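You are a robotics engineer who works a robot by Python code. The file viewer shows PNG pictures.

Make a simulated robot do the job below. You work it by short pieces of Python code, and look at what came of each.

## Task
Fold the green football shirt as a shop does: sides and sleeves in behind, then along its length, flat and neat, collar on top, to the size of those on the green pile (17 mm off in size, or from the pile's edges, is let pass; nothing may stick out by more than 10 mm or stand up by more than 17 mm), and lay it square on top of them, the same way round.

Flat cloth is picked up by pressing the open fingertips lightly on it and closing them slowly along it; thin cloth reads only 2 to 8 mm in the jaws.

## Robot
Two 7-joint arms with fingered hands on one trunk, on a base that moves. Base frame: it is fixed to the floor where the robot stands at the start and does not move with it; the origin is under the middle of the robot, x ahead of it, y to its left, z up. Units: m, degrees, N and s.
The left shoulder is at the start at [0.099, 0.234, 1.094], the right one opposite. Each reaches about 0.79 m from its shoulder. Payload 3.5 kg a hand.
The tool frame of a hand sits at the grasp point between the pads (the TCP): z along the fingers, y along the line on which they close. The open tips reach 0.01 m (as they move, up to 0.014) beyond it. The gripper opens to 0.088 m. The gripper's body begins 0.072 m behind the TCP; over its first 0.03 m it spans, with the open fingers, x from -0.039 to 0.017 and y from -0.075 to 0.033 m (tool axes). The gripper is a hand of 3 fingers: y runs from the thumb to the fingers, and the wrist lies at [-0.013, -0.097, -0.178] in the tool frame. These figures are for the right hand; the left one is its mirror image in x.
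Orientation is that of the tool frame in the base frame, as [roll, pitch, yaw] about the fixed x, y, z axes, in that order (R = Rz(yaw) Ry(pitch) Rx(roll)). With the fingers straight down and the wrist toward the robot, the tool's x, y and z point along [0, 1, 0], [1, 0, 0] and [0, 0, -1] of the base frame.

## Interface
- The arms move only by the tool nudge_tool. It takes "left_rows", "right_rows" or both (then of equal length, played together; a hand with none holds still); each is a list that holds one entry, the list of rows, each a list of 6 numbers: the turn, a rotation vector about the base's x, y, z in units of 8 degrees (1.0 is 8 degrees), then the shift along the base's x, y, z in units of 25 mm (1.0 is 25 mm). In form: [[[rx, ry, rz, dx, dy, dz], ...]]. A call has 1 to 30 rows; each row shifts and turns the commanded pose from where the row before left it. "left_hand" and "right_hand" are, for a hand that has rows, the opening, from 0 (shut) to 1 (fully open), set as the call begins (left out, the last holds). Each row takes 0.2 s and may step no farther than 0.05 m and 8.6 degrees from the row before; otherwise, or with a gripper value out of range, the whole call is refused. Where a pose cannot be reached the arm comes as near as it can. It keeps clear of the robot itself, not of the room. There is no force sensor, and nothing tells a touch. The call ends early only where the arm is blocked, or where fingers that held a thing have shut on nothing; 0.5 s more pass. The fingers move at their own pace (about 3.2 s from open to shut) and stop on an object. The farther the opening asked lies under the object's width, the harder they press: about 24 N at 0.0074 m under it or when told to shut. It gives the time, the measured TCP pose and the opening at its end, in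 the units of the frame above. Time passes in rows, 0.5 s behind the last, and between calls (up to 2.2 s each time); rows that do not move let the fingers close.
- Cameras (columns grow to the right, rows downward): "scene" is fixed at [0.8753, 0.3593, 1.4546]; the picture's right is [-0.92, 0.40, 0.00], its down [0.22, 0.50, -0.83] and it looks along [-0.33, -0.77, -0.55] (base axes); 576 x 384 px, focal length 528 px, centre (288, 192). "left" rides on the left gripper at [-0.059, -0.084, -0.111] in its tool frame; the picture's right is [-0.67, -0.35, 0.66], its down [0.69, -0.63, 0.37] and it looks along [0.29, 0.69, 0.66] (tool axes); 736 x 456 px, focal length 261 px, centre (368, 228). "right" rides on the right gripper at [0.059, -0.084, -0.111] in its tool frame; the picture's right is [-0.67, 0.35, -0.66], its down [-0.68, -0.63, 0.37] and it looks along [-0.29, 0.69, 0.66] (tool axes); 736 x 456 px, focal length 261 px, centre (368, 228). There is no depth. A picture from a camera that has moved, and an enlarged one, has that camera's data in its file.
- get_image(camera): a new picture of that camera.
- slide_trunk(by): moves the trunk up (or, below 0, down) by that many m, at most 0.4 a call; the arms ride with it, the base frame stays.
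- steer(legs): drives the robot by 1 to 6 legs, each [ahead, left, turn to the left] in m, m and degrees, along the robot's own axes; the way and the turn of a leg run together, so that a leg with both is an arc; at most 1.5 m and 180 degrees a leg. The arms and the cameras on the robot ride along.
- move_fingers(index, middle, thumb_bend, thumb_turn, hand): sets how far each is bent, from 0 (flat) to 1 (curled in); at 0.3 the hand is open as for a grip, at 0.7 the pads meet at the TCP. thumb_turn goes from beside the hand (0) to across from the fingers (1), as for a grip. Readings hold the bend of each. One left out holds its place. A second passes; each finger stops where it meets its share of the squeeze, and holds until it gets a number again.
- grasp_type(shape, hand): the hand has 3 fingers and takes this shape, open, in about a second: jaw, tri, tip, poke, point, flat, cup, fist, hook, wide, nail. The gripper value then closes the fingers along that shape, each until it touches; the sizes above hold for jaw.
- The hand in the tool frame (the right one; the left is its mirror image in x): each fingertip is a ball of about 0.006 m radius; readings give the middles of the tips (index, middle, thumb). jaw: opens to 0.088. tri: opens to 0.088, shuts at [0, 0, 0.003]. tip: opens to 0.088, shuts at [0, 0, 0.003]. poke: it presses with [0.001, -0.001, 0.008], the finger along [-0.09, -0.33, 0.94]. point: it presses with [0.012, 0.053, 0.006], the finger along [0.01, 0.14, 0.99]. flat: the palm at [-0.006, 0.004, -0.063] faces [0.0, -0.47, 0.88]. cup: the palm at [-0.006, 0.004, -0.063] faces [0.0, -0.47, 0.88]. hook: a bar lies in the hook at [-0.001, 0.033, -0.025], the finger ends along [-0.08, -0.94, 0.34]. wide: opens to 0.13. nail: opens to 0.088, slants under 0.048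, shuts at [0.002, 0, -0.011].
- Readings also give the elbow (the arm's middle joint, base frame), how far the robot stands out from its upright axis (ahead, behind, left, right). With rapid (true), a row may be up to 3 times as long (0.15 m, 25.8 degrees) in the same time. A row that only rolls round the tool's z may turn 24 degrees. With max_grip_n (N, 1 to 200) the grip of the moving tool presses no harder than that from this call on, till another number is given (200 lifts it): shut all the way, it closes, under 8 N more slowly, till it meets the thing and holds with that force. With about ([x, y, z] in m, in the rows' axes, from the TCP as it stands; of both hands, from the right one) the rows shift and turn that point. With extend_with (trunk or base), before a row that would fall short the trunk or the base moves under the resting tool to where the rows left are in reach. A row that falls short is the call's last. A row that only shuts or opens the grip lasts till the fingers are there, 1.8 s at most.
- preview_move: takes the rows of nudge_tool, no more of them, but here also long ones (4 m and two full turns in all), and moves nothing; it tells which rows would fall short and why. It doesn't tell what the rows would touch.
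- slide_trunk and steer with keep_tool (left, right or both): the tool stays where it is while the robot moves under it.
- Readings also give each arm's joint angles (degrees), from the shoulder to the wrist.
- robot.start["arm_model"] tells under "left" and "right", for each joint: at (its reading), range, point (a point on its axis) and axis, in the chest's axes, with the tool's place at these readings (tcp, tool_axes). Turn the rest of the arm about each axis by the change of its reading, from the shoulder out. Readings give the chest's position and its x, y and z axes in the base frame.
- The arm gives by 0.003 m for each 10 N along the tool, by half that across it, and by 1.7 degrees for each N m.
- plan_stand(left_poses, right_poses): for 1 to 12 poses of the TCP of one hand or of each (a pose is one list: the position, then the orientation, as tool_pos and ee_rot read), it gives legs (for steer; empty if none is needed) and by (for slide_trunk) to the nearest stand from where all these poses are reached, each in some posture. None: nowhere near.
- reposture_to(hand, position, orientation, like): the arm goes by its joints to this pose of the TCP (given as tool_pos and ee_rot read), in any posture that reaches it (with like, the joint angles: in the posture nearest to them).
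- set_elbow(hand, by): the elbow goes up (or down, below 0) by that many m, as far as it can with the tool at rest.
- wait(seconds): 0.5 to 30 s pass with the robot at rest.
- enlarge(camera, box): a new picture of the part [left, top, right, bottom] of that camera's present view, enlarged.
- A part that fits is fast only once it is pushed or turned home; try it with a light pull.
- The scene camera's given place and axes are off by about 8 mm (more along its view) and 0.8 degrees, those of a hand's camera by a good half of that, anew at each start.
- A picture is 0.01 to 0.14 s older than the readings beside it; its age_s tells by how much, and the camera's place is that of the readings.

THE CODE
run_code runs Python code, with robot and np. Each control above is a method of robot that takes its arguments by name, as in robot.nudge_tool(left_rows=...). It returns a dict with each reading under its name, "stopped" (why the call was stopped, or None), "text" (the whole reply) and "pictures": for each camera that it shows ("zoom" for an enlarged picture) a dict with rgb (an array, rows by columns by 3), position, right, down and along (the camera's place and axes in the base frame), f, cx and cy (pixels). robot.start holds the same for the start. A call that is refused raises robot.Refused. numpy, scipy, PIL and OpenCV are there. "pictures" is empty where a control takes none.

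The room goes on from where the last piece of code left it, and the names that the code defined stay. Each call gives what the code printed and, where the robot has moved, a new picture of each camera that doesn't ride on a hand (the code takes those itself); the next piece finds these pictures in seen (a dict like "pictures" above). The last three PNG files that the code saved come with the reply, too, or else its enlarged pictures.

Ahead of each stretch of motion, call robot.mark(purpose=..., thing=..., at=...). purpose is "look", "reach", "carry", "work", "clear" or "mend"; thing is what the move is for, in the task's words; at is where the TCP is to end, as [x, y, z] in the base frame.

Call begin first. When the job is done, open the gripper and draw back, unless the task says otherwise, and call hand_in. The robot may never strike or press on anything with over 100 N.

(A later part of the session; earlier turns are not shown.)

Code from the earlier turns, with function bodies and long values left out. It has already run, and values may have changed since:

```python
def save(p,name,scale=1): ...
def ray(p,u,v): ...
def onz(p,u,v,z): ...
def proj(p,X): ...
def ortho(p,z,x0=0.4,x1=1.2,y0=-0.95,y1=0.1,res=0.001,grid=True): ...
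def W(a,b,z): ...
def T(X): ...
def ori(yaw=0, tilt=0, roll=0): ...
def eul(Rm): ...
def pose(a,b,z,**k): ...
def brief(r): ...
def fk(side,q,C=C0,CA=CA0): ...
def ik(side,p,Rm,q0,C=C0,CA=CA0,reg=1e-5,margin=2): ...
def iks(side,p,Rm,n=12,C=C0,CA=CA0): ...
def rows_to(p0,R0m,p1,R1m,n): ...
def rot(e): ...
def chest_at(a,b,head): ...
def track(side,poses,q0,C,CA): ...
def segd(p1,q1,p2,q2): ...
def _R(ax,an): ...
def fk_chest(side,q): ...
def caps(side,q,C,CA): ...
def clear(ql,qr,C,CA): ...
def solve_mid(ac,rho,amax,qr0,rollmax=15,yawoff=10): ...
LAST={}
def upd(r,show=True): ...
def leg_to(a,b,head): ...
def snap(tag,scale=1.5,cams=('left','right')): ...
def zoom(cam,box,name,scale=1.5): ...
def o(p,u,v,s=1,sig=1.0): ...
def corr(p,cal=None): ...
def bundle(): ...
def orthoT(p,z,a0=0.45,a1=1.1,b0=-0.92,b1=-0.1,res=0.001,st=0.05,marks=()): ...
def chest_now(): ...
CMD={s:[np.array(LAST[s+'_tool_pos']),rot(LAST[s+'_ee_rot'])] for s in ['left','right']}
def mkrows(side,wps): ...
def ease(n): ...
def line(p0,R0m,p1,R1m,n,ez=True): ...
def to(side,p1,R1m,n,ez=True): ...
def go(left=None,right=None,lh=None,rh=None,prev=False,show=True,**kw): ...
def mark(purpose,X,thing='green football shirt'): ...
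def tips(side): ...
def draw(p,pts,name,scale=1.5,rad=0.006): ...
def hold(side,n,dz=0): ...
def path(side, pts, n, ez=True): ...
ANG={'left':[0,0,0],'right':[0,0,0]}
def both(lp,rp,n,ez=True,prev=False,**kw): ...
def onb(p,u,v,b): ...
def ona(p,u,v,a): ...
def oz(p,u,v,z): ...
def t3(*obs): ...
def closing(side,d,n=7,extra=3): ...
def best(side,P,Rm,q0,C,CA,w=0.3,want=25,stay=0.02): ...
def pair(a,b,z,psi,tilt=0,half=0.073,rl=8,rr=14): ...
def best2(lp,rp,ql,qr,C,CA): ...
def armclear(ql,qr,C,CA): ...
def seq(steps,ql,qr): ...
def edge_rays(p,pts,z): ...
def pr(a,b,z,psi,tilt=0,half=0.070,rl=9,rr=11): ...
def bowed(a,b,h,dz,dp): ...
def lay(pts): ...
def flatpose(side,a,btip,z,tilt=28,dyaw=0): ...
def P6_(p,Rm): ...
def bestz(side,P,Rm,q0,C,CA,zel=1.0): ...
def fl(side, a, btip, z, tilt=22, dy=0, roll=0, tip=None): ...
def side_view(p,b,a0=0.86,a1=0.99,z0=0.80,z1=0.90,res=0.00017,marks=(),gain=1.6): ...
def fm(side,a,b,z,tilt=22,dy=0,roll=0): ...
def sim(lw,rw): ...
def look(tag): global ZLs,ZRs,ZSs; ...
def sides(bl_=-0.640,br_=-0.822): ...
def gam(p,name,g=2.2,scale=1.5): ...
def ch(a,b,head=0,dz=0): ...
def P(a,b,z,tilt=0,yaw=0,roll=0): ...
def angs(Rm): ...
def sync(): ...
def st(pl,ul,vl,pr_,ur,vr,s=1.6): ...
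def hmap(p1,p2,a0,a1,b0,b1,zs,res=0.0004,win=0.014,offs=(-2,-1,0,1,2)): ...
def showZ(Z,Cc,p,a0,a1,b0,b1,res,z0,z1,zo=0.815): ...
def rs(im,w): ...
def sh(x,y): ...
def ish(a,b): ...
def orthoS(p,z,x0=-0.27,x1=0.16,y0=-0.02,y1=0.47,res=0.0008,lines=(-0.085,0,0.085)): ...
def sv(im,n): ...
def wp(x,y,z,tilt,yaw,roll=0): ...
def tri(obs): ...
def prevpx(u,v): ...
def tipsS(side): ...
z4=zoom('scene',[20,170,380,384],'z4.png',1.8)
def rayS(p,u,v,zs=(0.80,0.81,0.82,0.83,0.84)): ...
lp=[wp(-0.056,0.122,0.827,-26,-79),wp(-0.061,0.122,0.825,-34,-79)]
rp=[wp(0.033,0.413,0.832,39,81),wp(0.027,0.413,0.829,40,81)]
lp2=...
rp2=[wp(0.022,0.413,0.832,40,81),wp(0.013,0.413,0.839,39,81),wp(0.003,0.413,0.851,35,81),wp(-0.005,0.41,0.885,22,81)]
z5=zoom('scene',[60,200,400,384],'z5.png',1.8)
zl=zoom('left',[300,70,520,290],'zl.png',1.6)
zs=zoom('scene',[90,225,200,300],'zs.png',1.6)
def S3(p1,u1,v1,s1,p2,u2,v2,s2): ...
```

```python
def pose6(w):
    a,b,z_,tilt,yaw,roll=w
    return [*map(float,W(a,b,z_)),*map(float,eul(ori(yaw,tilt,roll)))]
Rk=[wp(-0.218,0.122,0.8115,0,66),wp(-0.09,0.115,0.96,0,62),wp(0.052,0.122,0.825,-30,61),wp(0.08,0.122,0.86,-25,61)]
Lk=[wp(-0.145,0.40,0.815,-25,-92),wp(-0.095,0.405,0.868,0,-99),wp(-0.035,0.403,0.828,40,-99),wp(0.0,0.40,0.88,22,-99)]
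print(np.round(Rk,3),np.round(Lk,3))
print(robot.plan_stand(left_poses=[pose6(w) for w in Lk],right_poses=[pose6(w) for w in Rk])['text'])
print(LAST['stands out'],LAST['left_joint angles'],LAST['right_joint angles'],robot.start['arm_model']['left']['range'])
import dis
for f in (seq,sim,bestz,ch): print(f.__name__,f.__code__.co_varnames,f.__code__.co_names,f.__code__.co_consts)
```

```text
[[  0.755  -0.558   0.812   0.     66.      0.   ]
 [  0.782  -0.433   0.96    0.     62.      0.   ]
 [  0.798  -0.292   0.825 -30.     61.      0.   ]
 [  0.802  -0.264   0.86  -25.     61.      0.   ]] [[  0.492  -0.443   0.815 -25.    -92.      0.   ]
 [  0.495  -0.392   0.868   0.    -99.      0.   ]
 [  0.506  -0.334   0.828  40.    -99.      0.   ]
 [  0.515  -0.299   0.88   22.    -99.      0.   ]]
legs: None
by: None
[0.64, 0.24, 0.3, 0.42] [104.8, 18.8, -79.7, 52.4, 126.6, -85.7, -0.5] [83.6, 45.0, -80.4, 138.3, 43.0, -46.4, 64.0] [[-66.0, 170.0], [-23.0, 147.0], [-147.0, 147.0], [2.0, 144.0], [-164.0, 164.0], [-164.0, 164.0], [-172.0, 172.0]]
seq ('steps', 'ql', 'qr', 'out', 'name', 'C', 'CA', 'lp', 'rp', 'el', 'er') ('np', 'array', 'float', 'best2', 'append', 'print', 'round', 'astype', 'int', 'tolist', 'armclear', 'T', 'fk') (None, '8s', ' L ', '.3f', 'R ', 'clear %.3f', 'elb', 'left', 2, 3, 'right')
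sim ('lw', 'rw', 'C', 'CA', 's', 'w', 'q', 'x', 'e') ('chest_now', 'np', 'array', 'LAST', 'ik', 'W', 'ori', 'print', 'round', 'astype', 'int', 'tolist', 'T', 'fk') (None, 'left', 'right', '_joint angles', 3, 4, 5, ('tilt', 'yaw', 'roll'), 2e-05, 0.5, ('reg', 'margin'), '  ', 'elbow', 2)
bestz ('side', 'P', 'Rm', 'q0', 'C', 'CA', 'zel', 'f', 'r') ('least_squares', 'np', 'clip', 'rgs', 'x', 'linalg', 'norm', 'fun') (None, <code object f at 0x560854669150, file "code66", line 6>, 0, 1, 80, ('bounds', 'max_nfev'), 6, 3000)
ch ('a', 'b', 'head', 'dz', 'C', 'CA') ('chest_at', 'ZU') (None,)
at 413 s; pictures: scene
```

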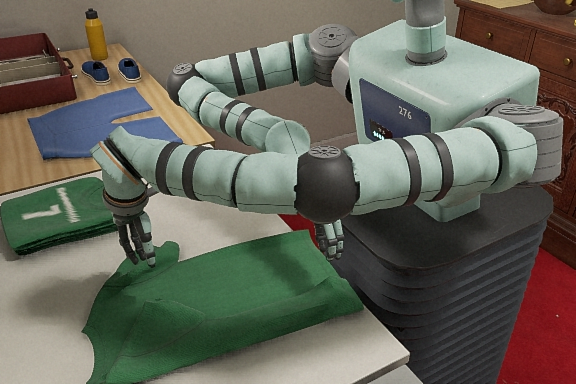

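```python
print(pose6(wp(-0.092,0.122,0.885,-22,-79)),LAST['left_tool_pos'],LAST['left_ee_rot'])
ql=LAST['left_joint angles']; qr=LAST['right_joint angles']
def test(base,Lk,Rk,ql0=None,qr0=None):
    steps=[(str(i),ch(*base),P(*l),P(*r_)) for i,(l,r_) in enumerate(zip(Lk,Rk))]
    return seq(steps,ql0 or [70,40,-80,130,40,-50,60],qr0 or [96,35,-75,65,120,-77,-6])
for base in [(0.165,-0.382,0),(0.17,-0.264,-7),(0.18,-0.32,0)]:
    print(base); 
    try: test(base,Lk,Rk)
    except Exception as e: print('err',repr(e))
```

```text
[0.8192330853790794, -0.3432489583530895, 0.885, -158.0, 0.0, 17.500000000000007] [0.8204, -0.3435, 0.885] [-158.2, -0.2, 17.5]
(0.165, -0.382, 0)
0        L 0.000 [98, 24, -85, 111, 102, -80, 40] R 0.000 [74, 59, -66, 83, 119, -58, -21] clear 0.162 elb [ 0.56 -0.16  1.07] [ 0.49 -0.81  1.04]
1        L 0.000 [83, 48, -70, 129, 99, -63, 15] R 0.000 [94, 47, -64, 77, 117, -72, 7] clear 0.173 elb [ 0.53 -0.01  1.05] [ 0.54 -0.72  1.1 ]
2        L 0.000 [44, 62, -56, 120, 148, -41, -75] R 0.034 [104, -4, -86, 11, 126, -82, -2] clear 0.131 elb [0.4  0.09 0.96] [ 0.52 -0.46  1.06]
3        L 0.000 [51, 69, -45, 129, 128, -53, -35] R 0.034 [107, -5, -85, 11, 128, -80, -2] clear 0.111 elb [0.41 0.1  1.  ] [ 0.52 -0.46  1.08]
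(0.17, -0.264, -7)
0        L 0.000 [98, 10, -81, 93, 103, -86, 43] R 0.000 [73, 56, -60, 67, 131, -71, -38] clear 0.147 elb [ 0.57 -0.15  1.05] [ 0.45 -0.71  1.03]
1        L 0.000 [83, 32, -67, 119, 91, -72, 31] R 0.000 [93, 49, -62, 71, 127, -77, -8] clear 0.173 elb [ 0.59 -0.02  1.01] [ 0.5  -0.66  1.1 ]
2        L 0.000 [57, 55, -71, 122, 127, -15, -64] R 0.017 [102, -2, -75, 11, 119, -88, -9] clear 0.126 elb [0.51 0.13 0.96] [ 0.52 -0.4   1.06]
3        L 0.000 [75, 64, -73, 132, 96, -29, -8] R 0.015 [106, -2, -77, 11, 125, -87, -9] clear 0.093 elb [0.54 0.14 1.05] [ 0.52 -0.4   1.08]
(0.18, -0.32, 0)
0        L 0.000 [99, 12, -83, 100, 103, -84, 42] R 0.000 [69, 67, -63, 85, 125, -59, -29] clear 0.162 elb [ 0.57 -0.15  1.06] [ 0.47 -0.78  1.04]
1        L 0.000 [84, 35, -69, 123, 94, -69, 25] R 0.000 [92, 57, -65, 85, 122, -70, 2] clear 0.173 elb [ 0.56 -0.02  1.02] [ 0.53 -0.71  1.11]
2        L 0.000 [51, 54, -64, 121, 133, -29, -65] R 0.005 [102, 0, -77, 12, 121, -91, -3] clear 0.139 elb [0.45 0.12 0.94] [ 0.55 -0.42  1.06]
3        L 0.000 [61, 61, -56, 131, 111, -46, -20] R 0.004 [106, 0, -80, 12, 128, -89, -3] clear 0.110 elb [0.47 0.13 1.  ] [ 0.55 -0.42  1.08]
at 413 s; pictures: none, as the robot has not moved
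```

```python
Rk=[wp(-0.218,0.122,0.8115,0,70),wp(-0.09,0.115,0.96,0,66),wp(0.050,0.122,0.825,-28,64),wp(0.075,0.122,0.86,-22,64)]
Lk=[wp(-0.145,0.40,0.815,-25,-92),wp(-0.095,0.405,0.868,0,-99),wp(-0.035,0.403,0.828,40,-99),wp(-0.005,0.40,0.865,32,-97)]
for base in [(0.199,-0.382,0),(0.195,-0.32,0),(0.19,-0.29,0)]:
    print(base); test(base,Lk,Rk)
```

```text
(0.199, -0.382, 0)
0        L 0.000 [101, 22, -88, 116, 100, -78, 47] R 0.000 [72, 63, -66, 91, 118, -57, -21] clear 0.169 elb [ 0.6  -0.17  1.08] [ 0.51 -0.83  1.04]
1        L 0.000 [79, 47, -68, 135, 94, -68, 24] R 0.000 [93, 51, -64, 86, 118, -71, 8] clear 0.179 elb [ 0.56 -0.01  1.03] [ 0.57 -0.74  1.1 ]
2        L 0.000 [35, 61, -49, 126, 137, -41, -67] R 0.009 [103, -6, -77, 12, 120, -87, -2] clear 0.151 elb [0.4  0.1  0.94] [ 0.55 -0.46  1.06]
3        L 0.000 [35, 67, -39, 133, 129, -46, -46] R 0.006 [107, -5, -78, 12, 125, -85, -2] clear 0.145 elb [0.4  0.11 0.97] [ 0.55 -0.45  1.08]
(0.195, -0.32, 0)
0        L 0.000 [100, 11, -84, 102, 102, -83, 45] R 0.000 [69, 69, -64, 87, 128, -60, -33] clear 0.153 elb [ 0.58 -0.16  1.06] [ 0.48 -0.78  1.05]
1        L 0.000 [83, 34, -69, 126, 92, -71, 29] R 0.000 [92, 59, -66, 87, 125, -70, -1] clear 0.179 elb [ 0.58 -0.02  1.02] [ 0.54 -0.72  1.11]
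2        L 0.000 [43, 52, -56, 124, 121, -35, -54] R 0.000 [100, 11, -79, 35, 121, -88, 5] clear 0.158 elb [0.44 0.12 0.91] [ 0.58 -0.48  1.06]
3        L 0.000 [39, 52, -41, 131, 109, -51, -26] R 0.000 [102, 13, -77, 40, 120, -85, 7] clear 0.150 elb [0.43 0.12 0.91] [ 0.59 -0.49  1.08]
(0.19, -0.29, 0)
0        L 0.000 [99, 6, -82, 95, 103, -85, 43] R 0.000 [68, 70, -63, 83, 132, -62, -38] clear 0.139 elb [ 0.57 -0.15  1.05] [ 0.47 -0.76  1.05]
1        L 0.000 [84, 28, -69, 120, 92, -72, 29] R 0.000 [91, 62, -65, 86, 128, -72, -6] clear 0.179 elb [ 0.58 -0.02  1.01] [ 0.53 -0.7   1.11]
2        L 0.000 [48, 47, -61, 122, 116, -30, -51] R 0.000 [98, 17, -79, 42, 120, -88, 6] clear 0.158 elb [0.46 0.12 0.91] [ 0.59 -0.48  1.06]
3        L 0.000 [46, 49, -48, 129, 104, -47, -22] R 0.000 [100, 19, -77, 46, 120, -85, 7] clear 0.150 elb [0.45 0.14 0.92] [ 0.59 -0.49  1.08]
at 413 s; pictures: none, as the robot has not moved
```

```python
robot.mark(purpose='reach',thing='green football shirt',at=[float(v) for v in W(*wp(-0.218,0.122,0.8115,0,70)[:3])])
leg=leg_to(0.197,-0.312,0); print(leg)
r=robot.steer(legs=[leg] if np.ndim(leg)==1 else leg); upd(r); sync()
print(r['stopped'],r['robot x, y, heading'],T([*r['robot x, y, heading'][:2],0]),T(r['left_tool_pos']),T(r['right_tool_pos']),ANG)
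lp=[(0.72,-0.31,0.90,-15,-82,0),(0.61,-0.29,0.90,-10,-88,0),(0.53,-0.33,0.895,-10,-93,0),wp(-0.10,0.40,0.89,-12,-95)]
rp=[(0.53,-0.38,0.90,12,80,0),(0.62,-0.49,0.90,5,76,0),(0.72,-0.55,0.885,0,72,0),wp(-0.218,0.122,0.845,0,70)]
r=both(lp,rp,20,prev=True)
```

```text
[-0.0016784092929974471, 0.07013913100151903, 0.09999999999999964]
t 414.7 stopped None base [0.2258, -0.2855, 6.9]
  left tcp(abz) [ 0.7742 -0.3621  0.8849] [-158.2, -0.1, 17.7] w 0.0333 q [104.8, 18.8, -79.8, 52.3, 126.6, -85.7, -0.5]
     tips [[-0.0059, 0.0219, 0.004], [0.0102, 0.0232, 0.0035], [0.0012, -0.0227, 0.0029]] bend [0.55, 0.55, 0.55, 1.0]
  right tcp(abz) [ 0.5017 -0.231   0.885 ] [158.0, -0.2, 177.4] w 0.0342 q [83.5, 45.0, -80.4, 138.3, 42.9, -46.4, 64.0]
     tips [[0.0047, 0.0222, 0.0026], [-0.0099, 0.0229, 0.0027], [0.0004, -0.0243, 0.0016]] bend [0.55, 0.55, 0.54, 1.0]
{'left': array([-21.8, -78.8,   0.1]), 'right': array([22. , 80.8,  0.2])} {'left': array([ 0.7742, -0.3621,  0.8849]), 'right': array([ 0.5017, -0.231 ,  0.885 ])}
None [0.2258, -0.2855, 6.9] [ 0.192  -0.3092  0.    ] [ 0.7742 -0.3621  0.8849] [ 0.5017 -0.231   0.885 ] {'left': [np.float64(-21.799965095918324), np.float64(-78.760002880396), np.float64(0.1077022188825577)], 'right': [np.float64(21.999858968455243), np.float64(80.81919497250414), np.float64(0.21570680552264543)]}
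every row is in reach
left fingertips at the last pose, as now bent (base frame): [[0.536, -0.361, 0.881], [0.551, -0.362, 0.882], [0.54, -0.317, 0.892]]
right fingertips at the last pose, as now bent (base frame): [[0.814, -0.447, 0.842], [0.828, -0.45, 0.842], [0.808, -0.494, 0.843]]
at 415 s; pictures: scene
```

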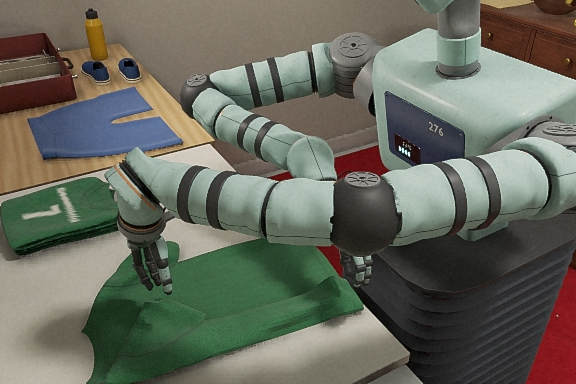

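```python
r=both(lp,rp,20,rh=0.42,show=False)
H=snap('h')
z5=zoom('scene',[60,200,400,384],'z5.png',1.8)
```

```text
at 419 s; pictures: scene, left_h.png, right_h.png, z5.png
```

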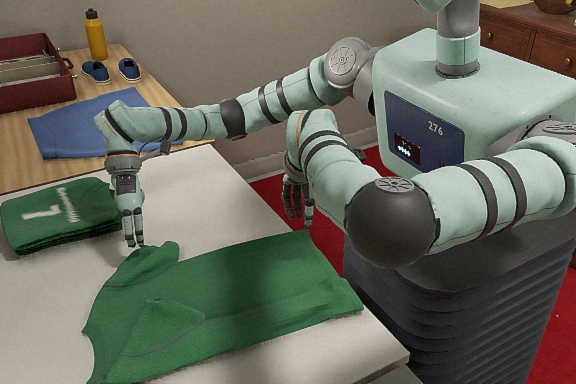

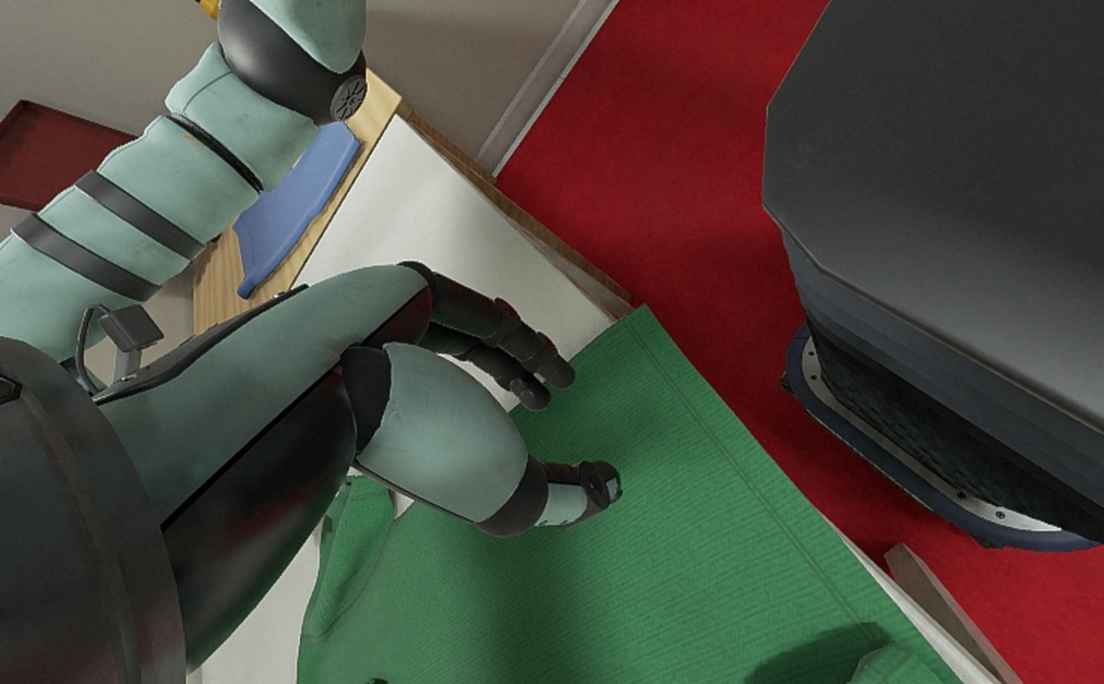

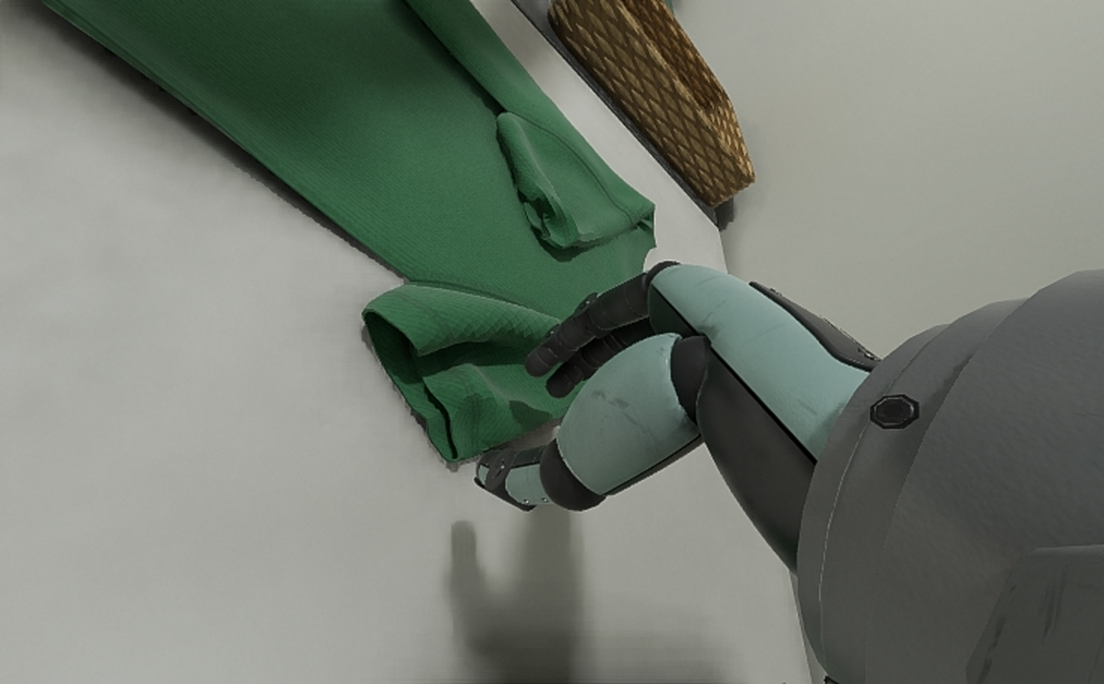

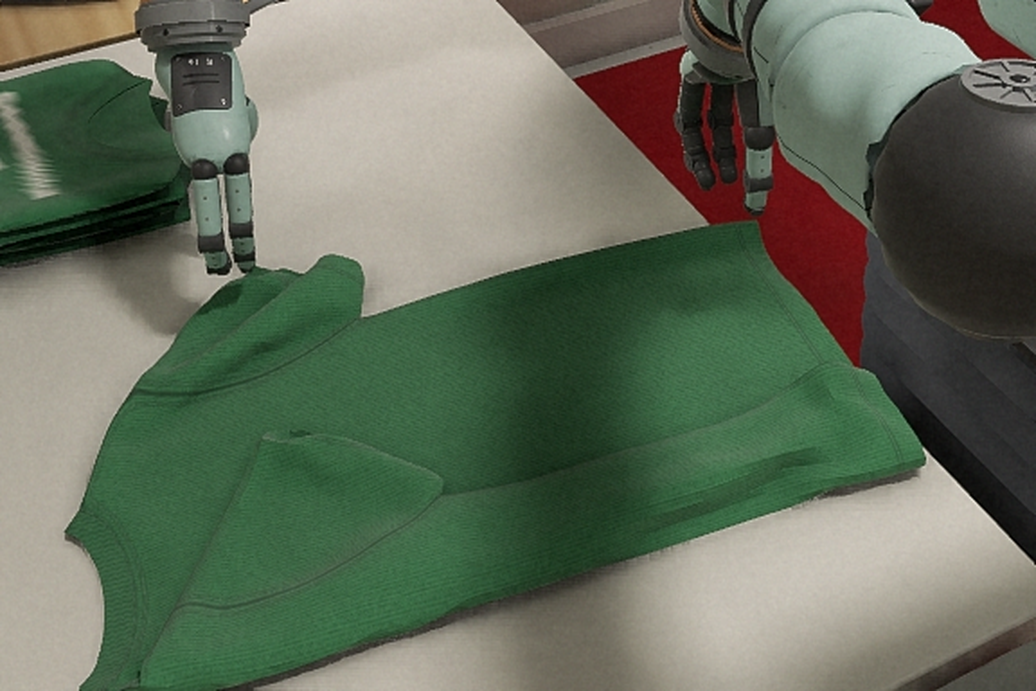

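```python
zr=zoom('right',[220,170,420,330],'zr.png',1.6)
zr2=zoom('right',[10,0,330,200],'zr2.png',1.6)
sv(orthoS(H['right'],0.805,x0=-0.28,x1=0.12,y0=-0.01,y1=0.46,res=0.0006,lines=(-0.25,-0.2,-0.15,0)),'o1.png')
```

```text
at 419 s; pictures: zr.png, zr2.png, o1.png
```

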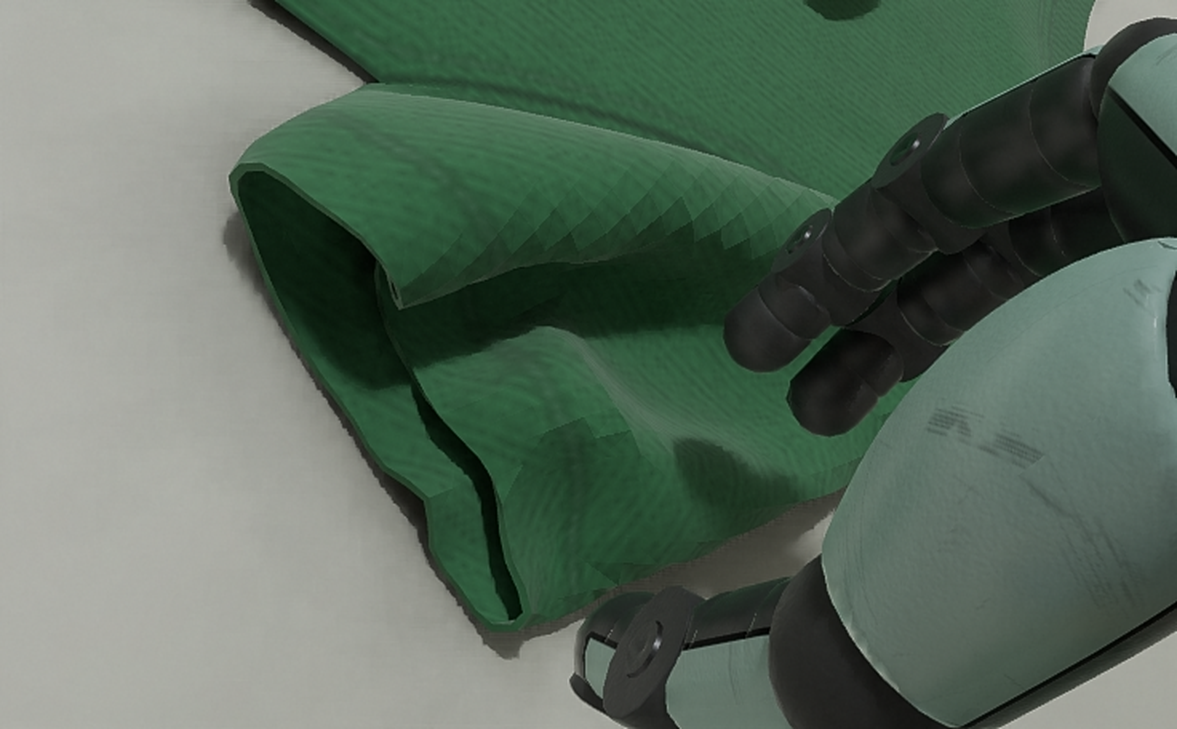

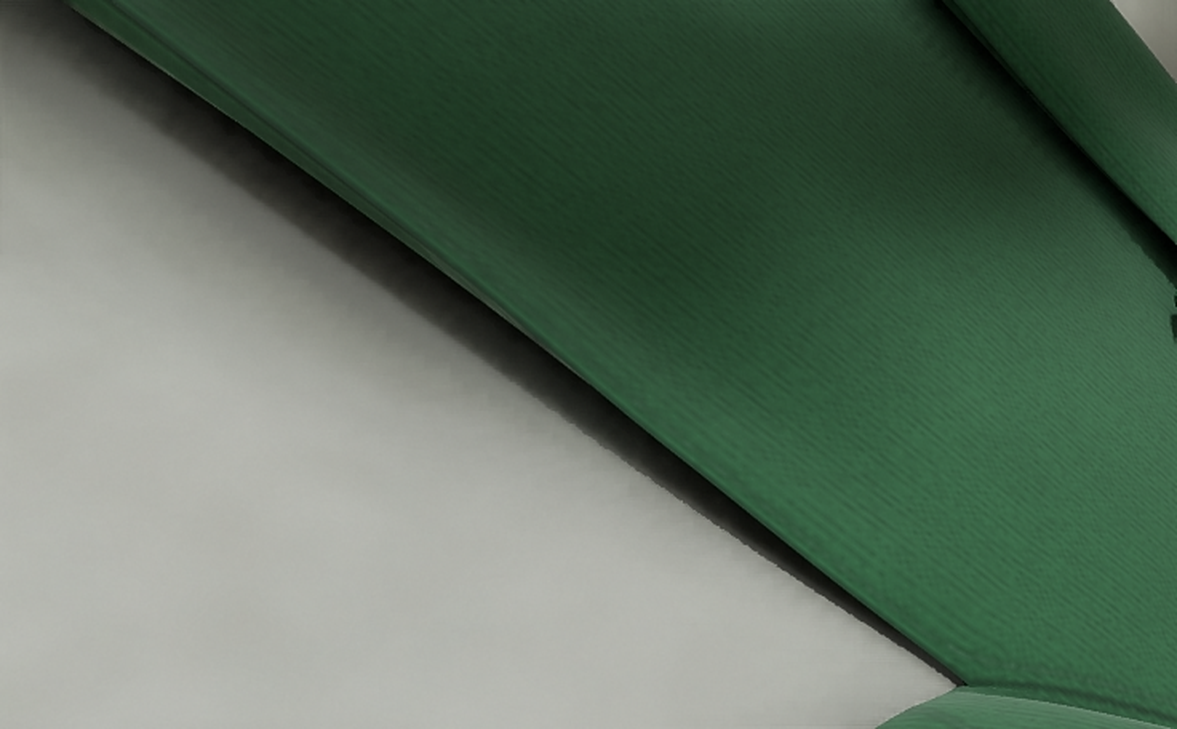

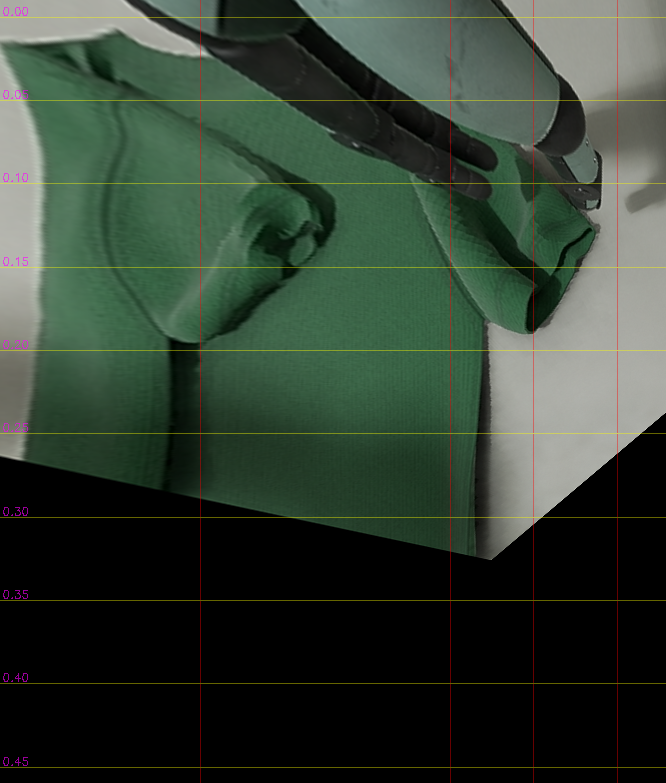

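```python
g=wp(-0.223,0.123,0.8112,0,70)
robot.mark(purpose='reach',thing='green football shirt',at=[float(v) for v in W(*g[:3])])
r=both(None,[wp(-0.223,0.123,0.826,0,70),g],6,rh=0.45,show=False)
print(tipsS('right'))
r=both(None,[g,g],10,ez=False,rh=0,show=False)
rp=[wp(-0.220,0.121,0.83,0,70),wp(-0.205,0.118,0.862,0,69)]
robot.mark(purpose='work',thing='green football shirt',at=[float(v) for v in W(*rp[-1][:3])])
r=both(None,rp,6,show=False)
H=snap('h',cams=('right',))
z5=zoom('scene',[60,200,400,384],'z5.png',1.8)
```

```text
[[-0.1993, 0.1233, 0.8089], [-0.2011, 0.1096, 0.8089], [-0.2505, 0.1283, 0.8091]]
at 427 s; pictures: scene, right_h.png, z5.png
```

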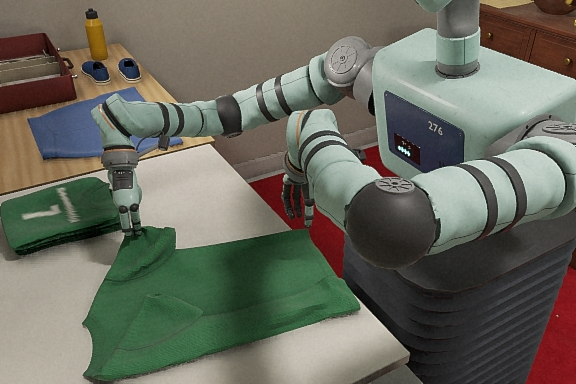

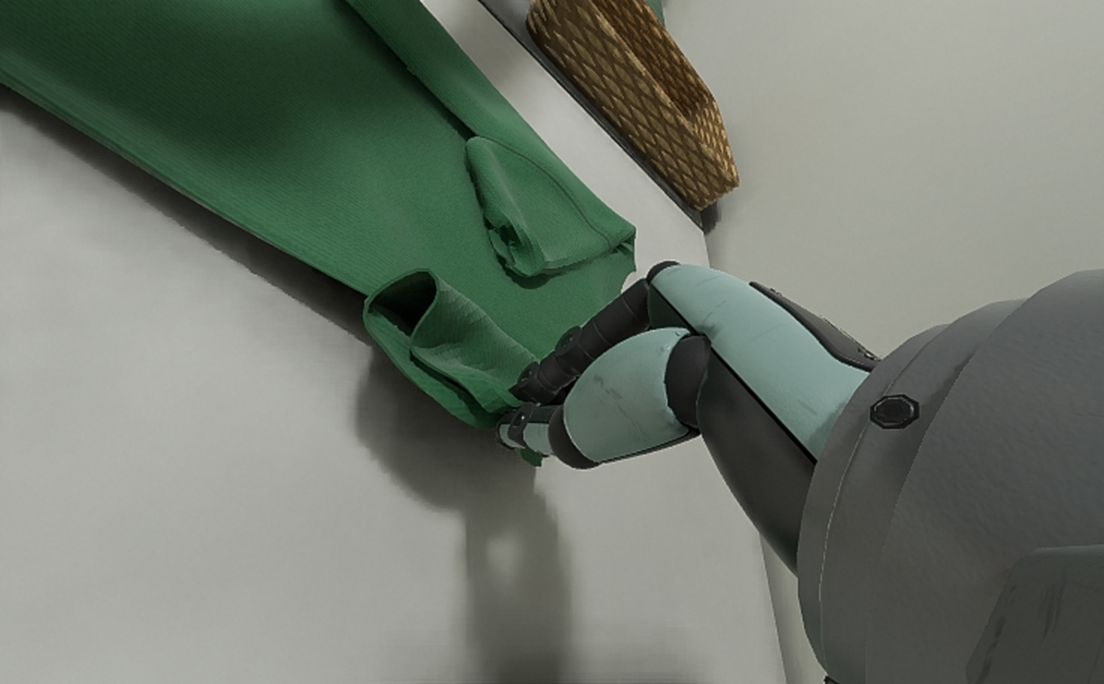

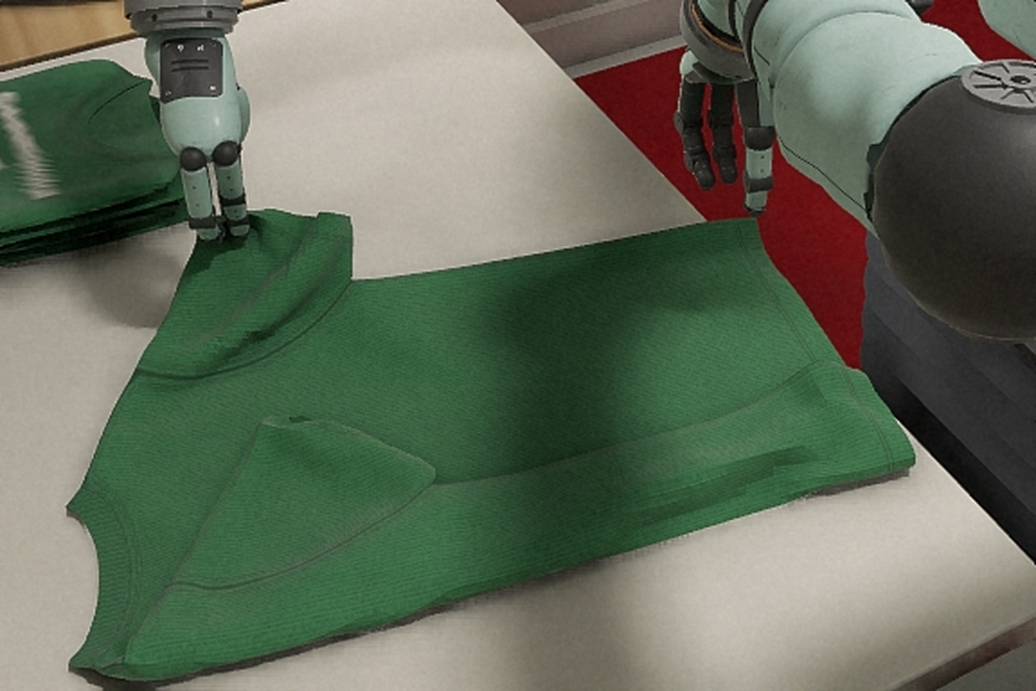

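```python
def g2(p,u,v,s,z_=0.803): return oz(p,u/s,v/s,z_)[:2]
Rc=g2(z5,67,510,1.8); Lc=g2(z5,69,665,1.8); Lh=g2(z5,914,464,1.8); Rh=g2(z5,755,218,1.8,0.801); Lm=g2(z5,450,603,1.8); Ls=g2(z5,180,672,1.8)
for n,p_ in dict(Rc=Rc,Lc=Lc,Lh=Lh,Rh=Rh,Lm=Lm,Ls=Ls).items(): print(n,p_,np.round(ish(*p_),4))
d=Ls-Lh; print('left fold ang',np.degrees(np.arctan2(d[1],d[0])))
d=Lc-Rc; print('collar ang',np.degrees(np.arctan2(-d[0],d[1])))
```

```text
Rc [ 0.8936 -0.4233] [-0.0631  0.0066]
Lc [ 0.9138 -0.3224] [0.0397 0.0024]
Lh [ 0.4847 -0.2288] [0.065  0.4409]
Rh [ 0.4419 -0.4635] [-0.1735  0.4465]
Lm [ 0.7418 -0.2666] [0.0679 0.1811]
Ls [ 0.869  -0.2922] [0.0625 0.0515]
left fold ang -9.368028965136622
collar ang -11.33654342928939
at 427 s; pictures: none, as the robot has not moved
```

```python
rp=[wp(-0.16,0.116,0.895,0,68),wp(-0.115,0.113,0.932,0,67),wp(-0.072,0.110,0.962,-3,66)]
robot.mark(purpose='work',thing='green football shirt',at=[float(v) for v in W(*rp[-1][:3])])
r=both(None,rp,10,show=False)
H=snap('h')
z5=zoom('scene',[60,200,400,384],'z5.png',1.8)
```

```text
at 430 s; pictures: scene, left_h.png, right_h.png, z5.png
```

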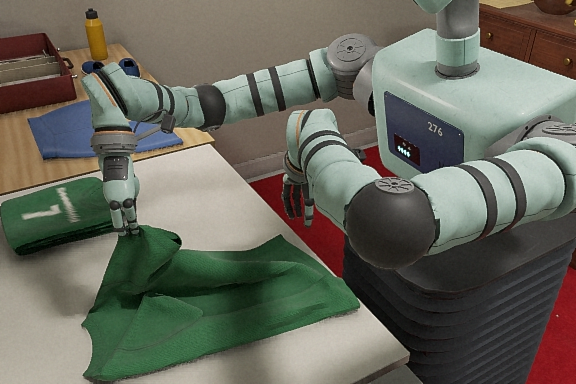

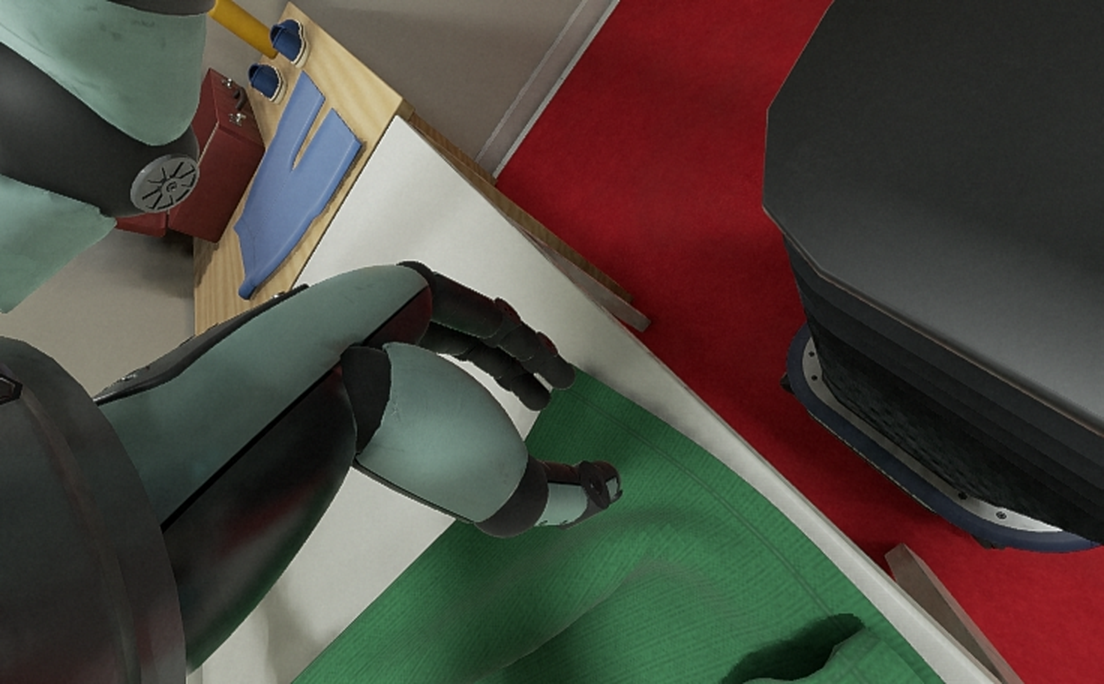

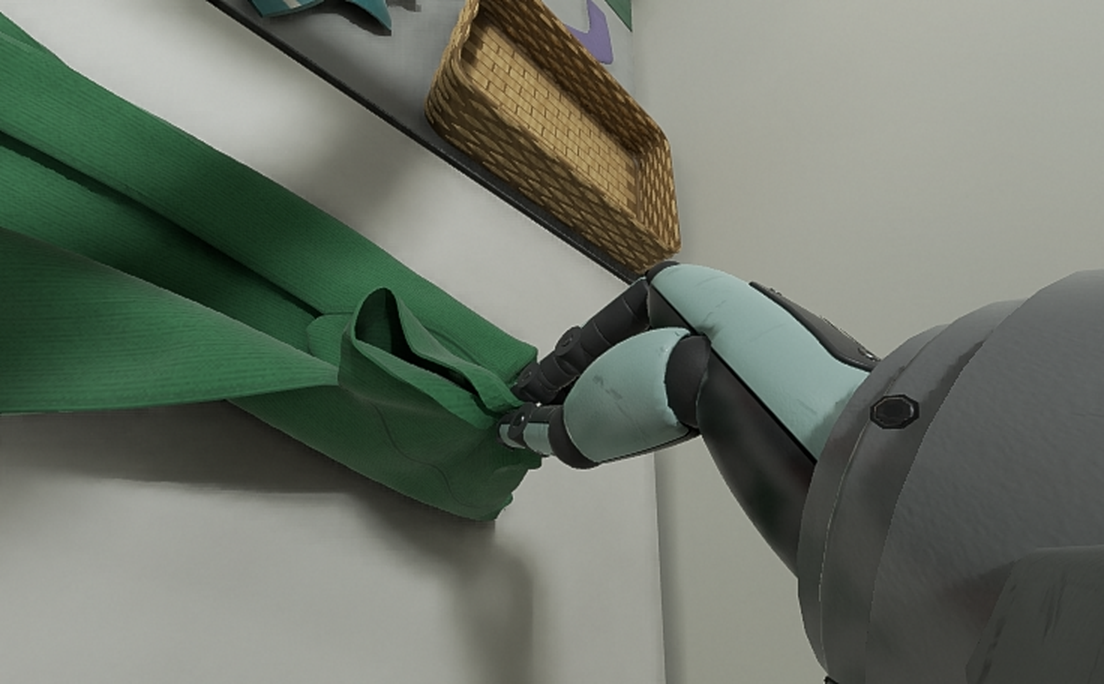

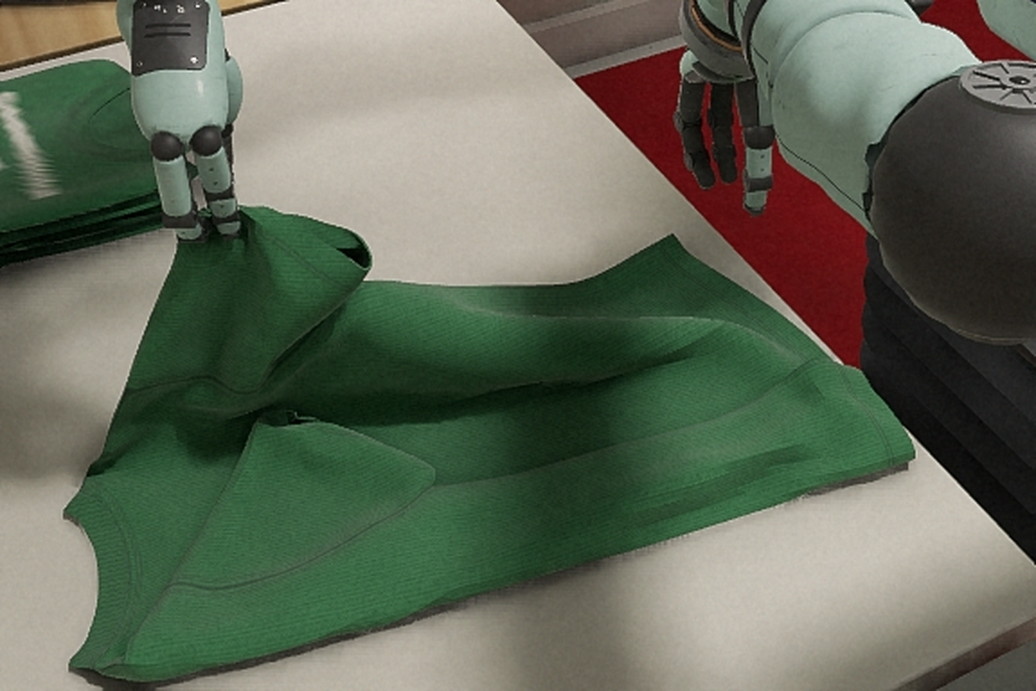

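```python
z6=zoom('scene',[200,222,330,300],'z6.png',1.6)
zl=zoom('left',[270,220,560,420],'zl.png',1.6)
for u,v in [(672,234),(640,255),(605,274),(570,284),(520,286),(440,283),(370,281)]:
    print('s',(u,v),rayS(z5,u/1.8,v/1.8,(0.803,0.82,0.84,0.87)))
for u,v in [(0,412),(100,408),(225,399),(338,383)]:
    print('r',(u,v),rayS(H['right'],u/1.5,v/1.5,(0.803,0.82,0.84,0.87)))
for u,v in [(578,368),(560,385),(540,418),(527,445),(455,522),(380,600),(300,680),(640,405),(720,462),(800,535)]:
    print('l',(u,v),rayS(H['left'],u/1.5,v/1.5,(0.803,0.82,0.84,0.87)))
```

```text
s (672, 234) [(0.803, -0.174, 0.388), (0.82, -0.153, 0.38), (0.84, -0.129, 0.371), (0.87, -0.093, 0.358)]
s (640, 255) [(0.803, -0.161, 0.361), (0.82, -0.14, 0.354), (0.84, -0.116, 0.346), (0.87, -0.081, 0.334)]
s (605, 274) [(0.803, -0.15, 0.334), (0.82, -0.13, 0.328), (0.84, -0.107, 0.321), (0.87, -0.071, 0.31)]
s (570, 284) [(0.803, -0.149, 0.31), (0.82, -0.129, 0.305), (0.84, -0.105, 0.298), (0.87, -0.07, 0.289)]
s (520, 286) [(0.803, -0.158, 0.281), (0.82, -0.137, 0.276), (0.84, -0.114, 0.27), (0.87, -0.078, 0.262)]
s (440, 283) [(0.803, -0.178, 0.234), (0.82, -0.157, 0.231), (0.84, -0.133, 0.227), (0.87, -0.096, 0.221)]
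s (370, 281) [(0.803, -0.195, 0.194), (0.82, -0.174, 0.191), (0.84, -0.149, 0.188), (0.87, -0.112, 0.184)]
r (0, 412) [(0.803, -0.111, 0.271), (0.82, -0.112, 0.265), (0.84, -0.114, 0.259), (0.87, -0.117, 0.25)]
r (100, 408) [(0.803, -0.097, 0.246), (0.82, -0.1, 0.242), (0.84, -0.102, 0.238), (0.87, -0.107, 0.231)]
r (225, 399) [(0.803, -0.073, 0.207), (0.82, -0.077, 0.205), (0.84, -0.082, 0.204), (0.87, -0.088, 0.202)]
r (338, 383) [(0.803, -0.039, 0.16), (0.82, -0.045, 0.162), (0.84, -0.052, 0.164), (0.87, -0.062, 0.166)]
l (578, 368) [(0.803, -0.161, 0.382), (0.82, -0.152, 0.389), (0.84, -0.141, 0.396), (0.87, -0.125, 0.408)]
l (560, 385) [(0.803, -0.16, 0.366), (0.82, -0.151, 0.374), (0.84, -0.14, 0.383), (0.87, -0.124, 0.396)]
l (540, 418) [(0.803, -0.151, 0.342), (0.82, -0.143, 0.352), (0.84, -0.133, 0.363), (0.87, -0.119, 0.38)]
l (527, 445) [(0.803, -0.142, 0.325), (0.82, -0.135, 0.336), (0.84, -0.126, 0.349), (0.87, -0.113, 0.368)]
l (455, 522) [(0.803, -0.132, 0.244), (0.82, -0.125, 0.262), (0.84, -0.117, 0.283), (0.87, -0.106, 0.314)]
l (380, 600) [(0.803, -0.12, 0.146), (0.82, -0.115, 0.172), (0.84, -0.108, 0.202), (0.87, -0.098, 0.248)]
l (300, 680) [(0.803, -0.108, 0.019), (0.82, -0.103, 0.055), (0.84, -0.098, 0.098), (0.87, -0.089, 0.162)]
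l (640, 405) [(0.803, -0.118, 0.402), (0.82, -0.112, 0.407), (0.84, -0.106, 0.413), (0.87, -0.096, 0.421)]
l (720, 462) [(0.803, -0.072, 0.42), (0.82, -0.071, 0.423), (0.84, -0.068, 0.427), (0.87, -0.065, 0.433)]
l (800, 535) [(0.803, -0.033, 0.428), (0.82, -0.034, 0.431), (0.84, -0.036, 0.434), (0.87, -0.039, 0.439)]
at 430 s; pictures: z6.png, zl.png
```

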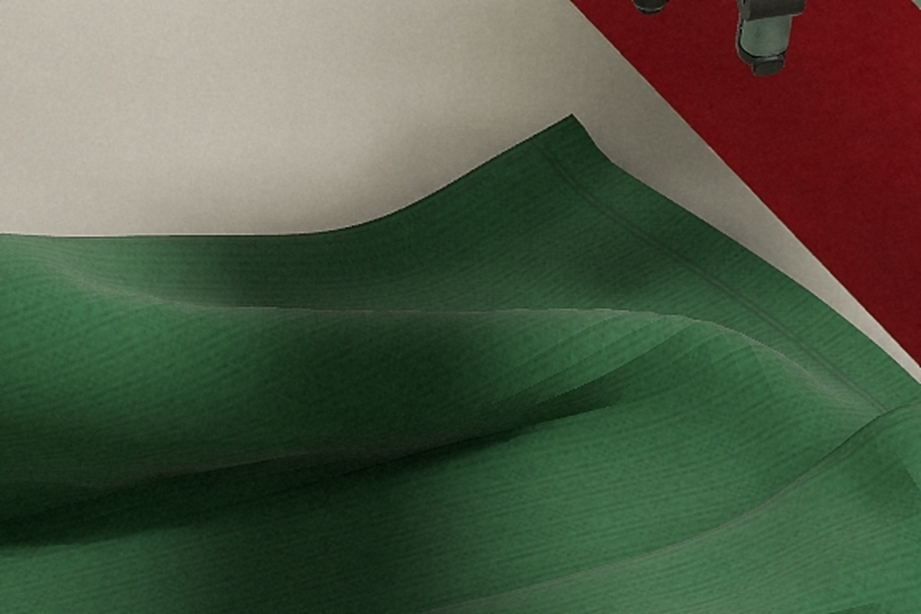

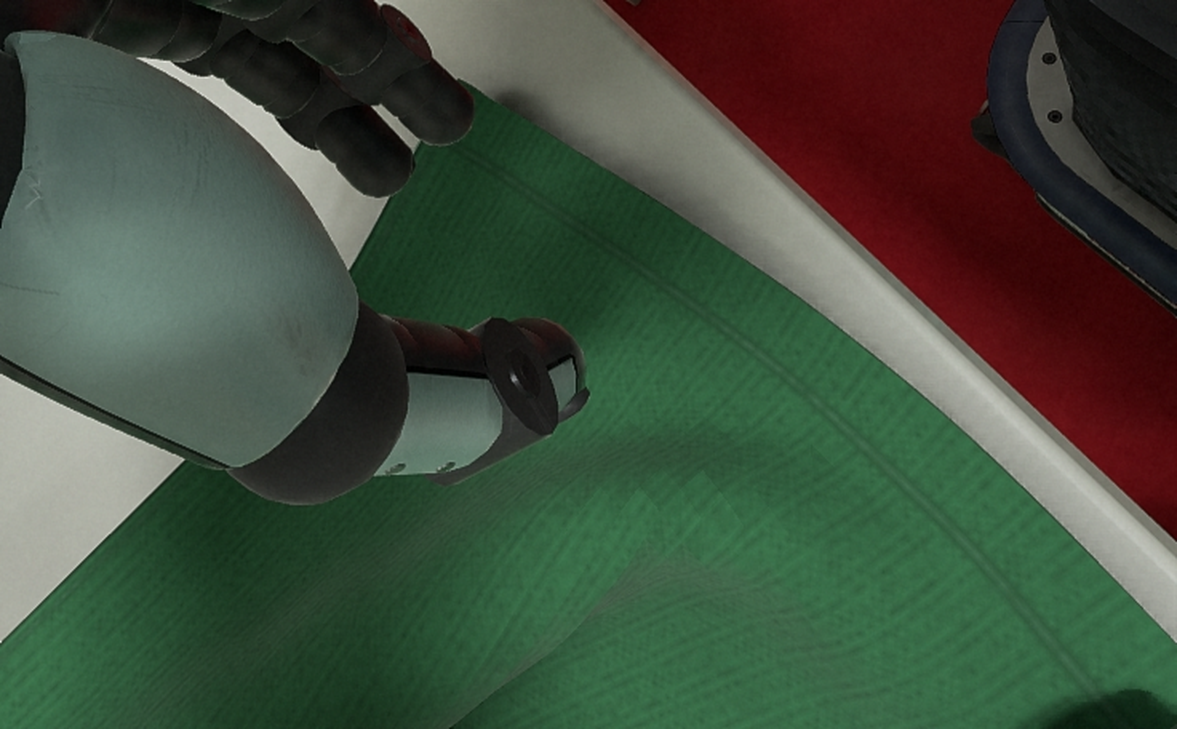

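```python
print('corner',S3(z6,572,114,1.6,zl,460,80,1.6))
g=wp(-0.141,0.360,0.828,0,-80)
lp=[wp(-0.125,0.375,0.868,-5,-86),wp(-0.141,0.360,0.845,0,-80),g]
robot.mark(purpose='reach',thing='green football shirt',at=[float(v) for v in W(*wp(-0.141,0.360,0.8125,0,0)[:3])])
r=both(lp,None,9,lh=0.41,show=False)
print(tipsS('left'))
zl2=zoom('left',[280,190,500,370],'zl.png',1.6)
z7=zoom('scene',[220,215,330,290],'z6.png',1.6)
```

```text
corner ([-0.1609, 0.3838, 0.8145], [[-0.0, -0.0], [0.0, 0.0]])
[[-0.1669, 0.358, 0.8241], [-0.1627, 0.3439, 0.8248], [-0.1183, 0.3684, 0.8247]]
at 432 s; pictures: scene, zl.png, z6.png
```

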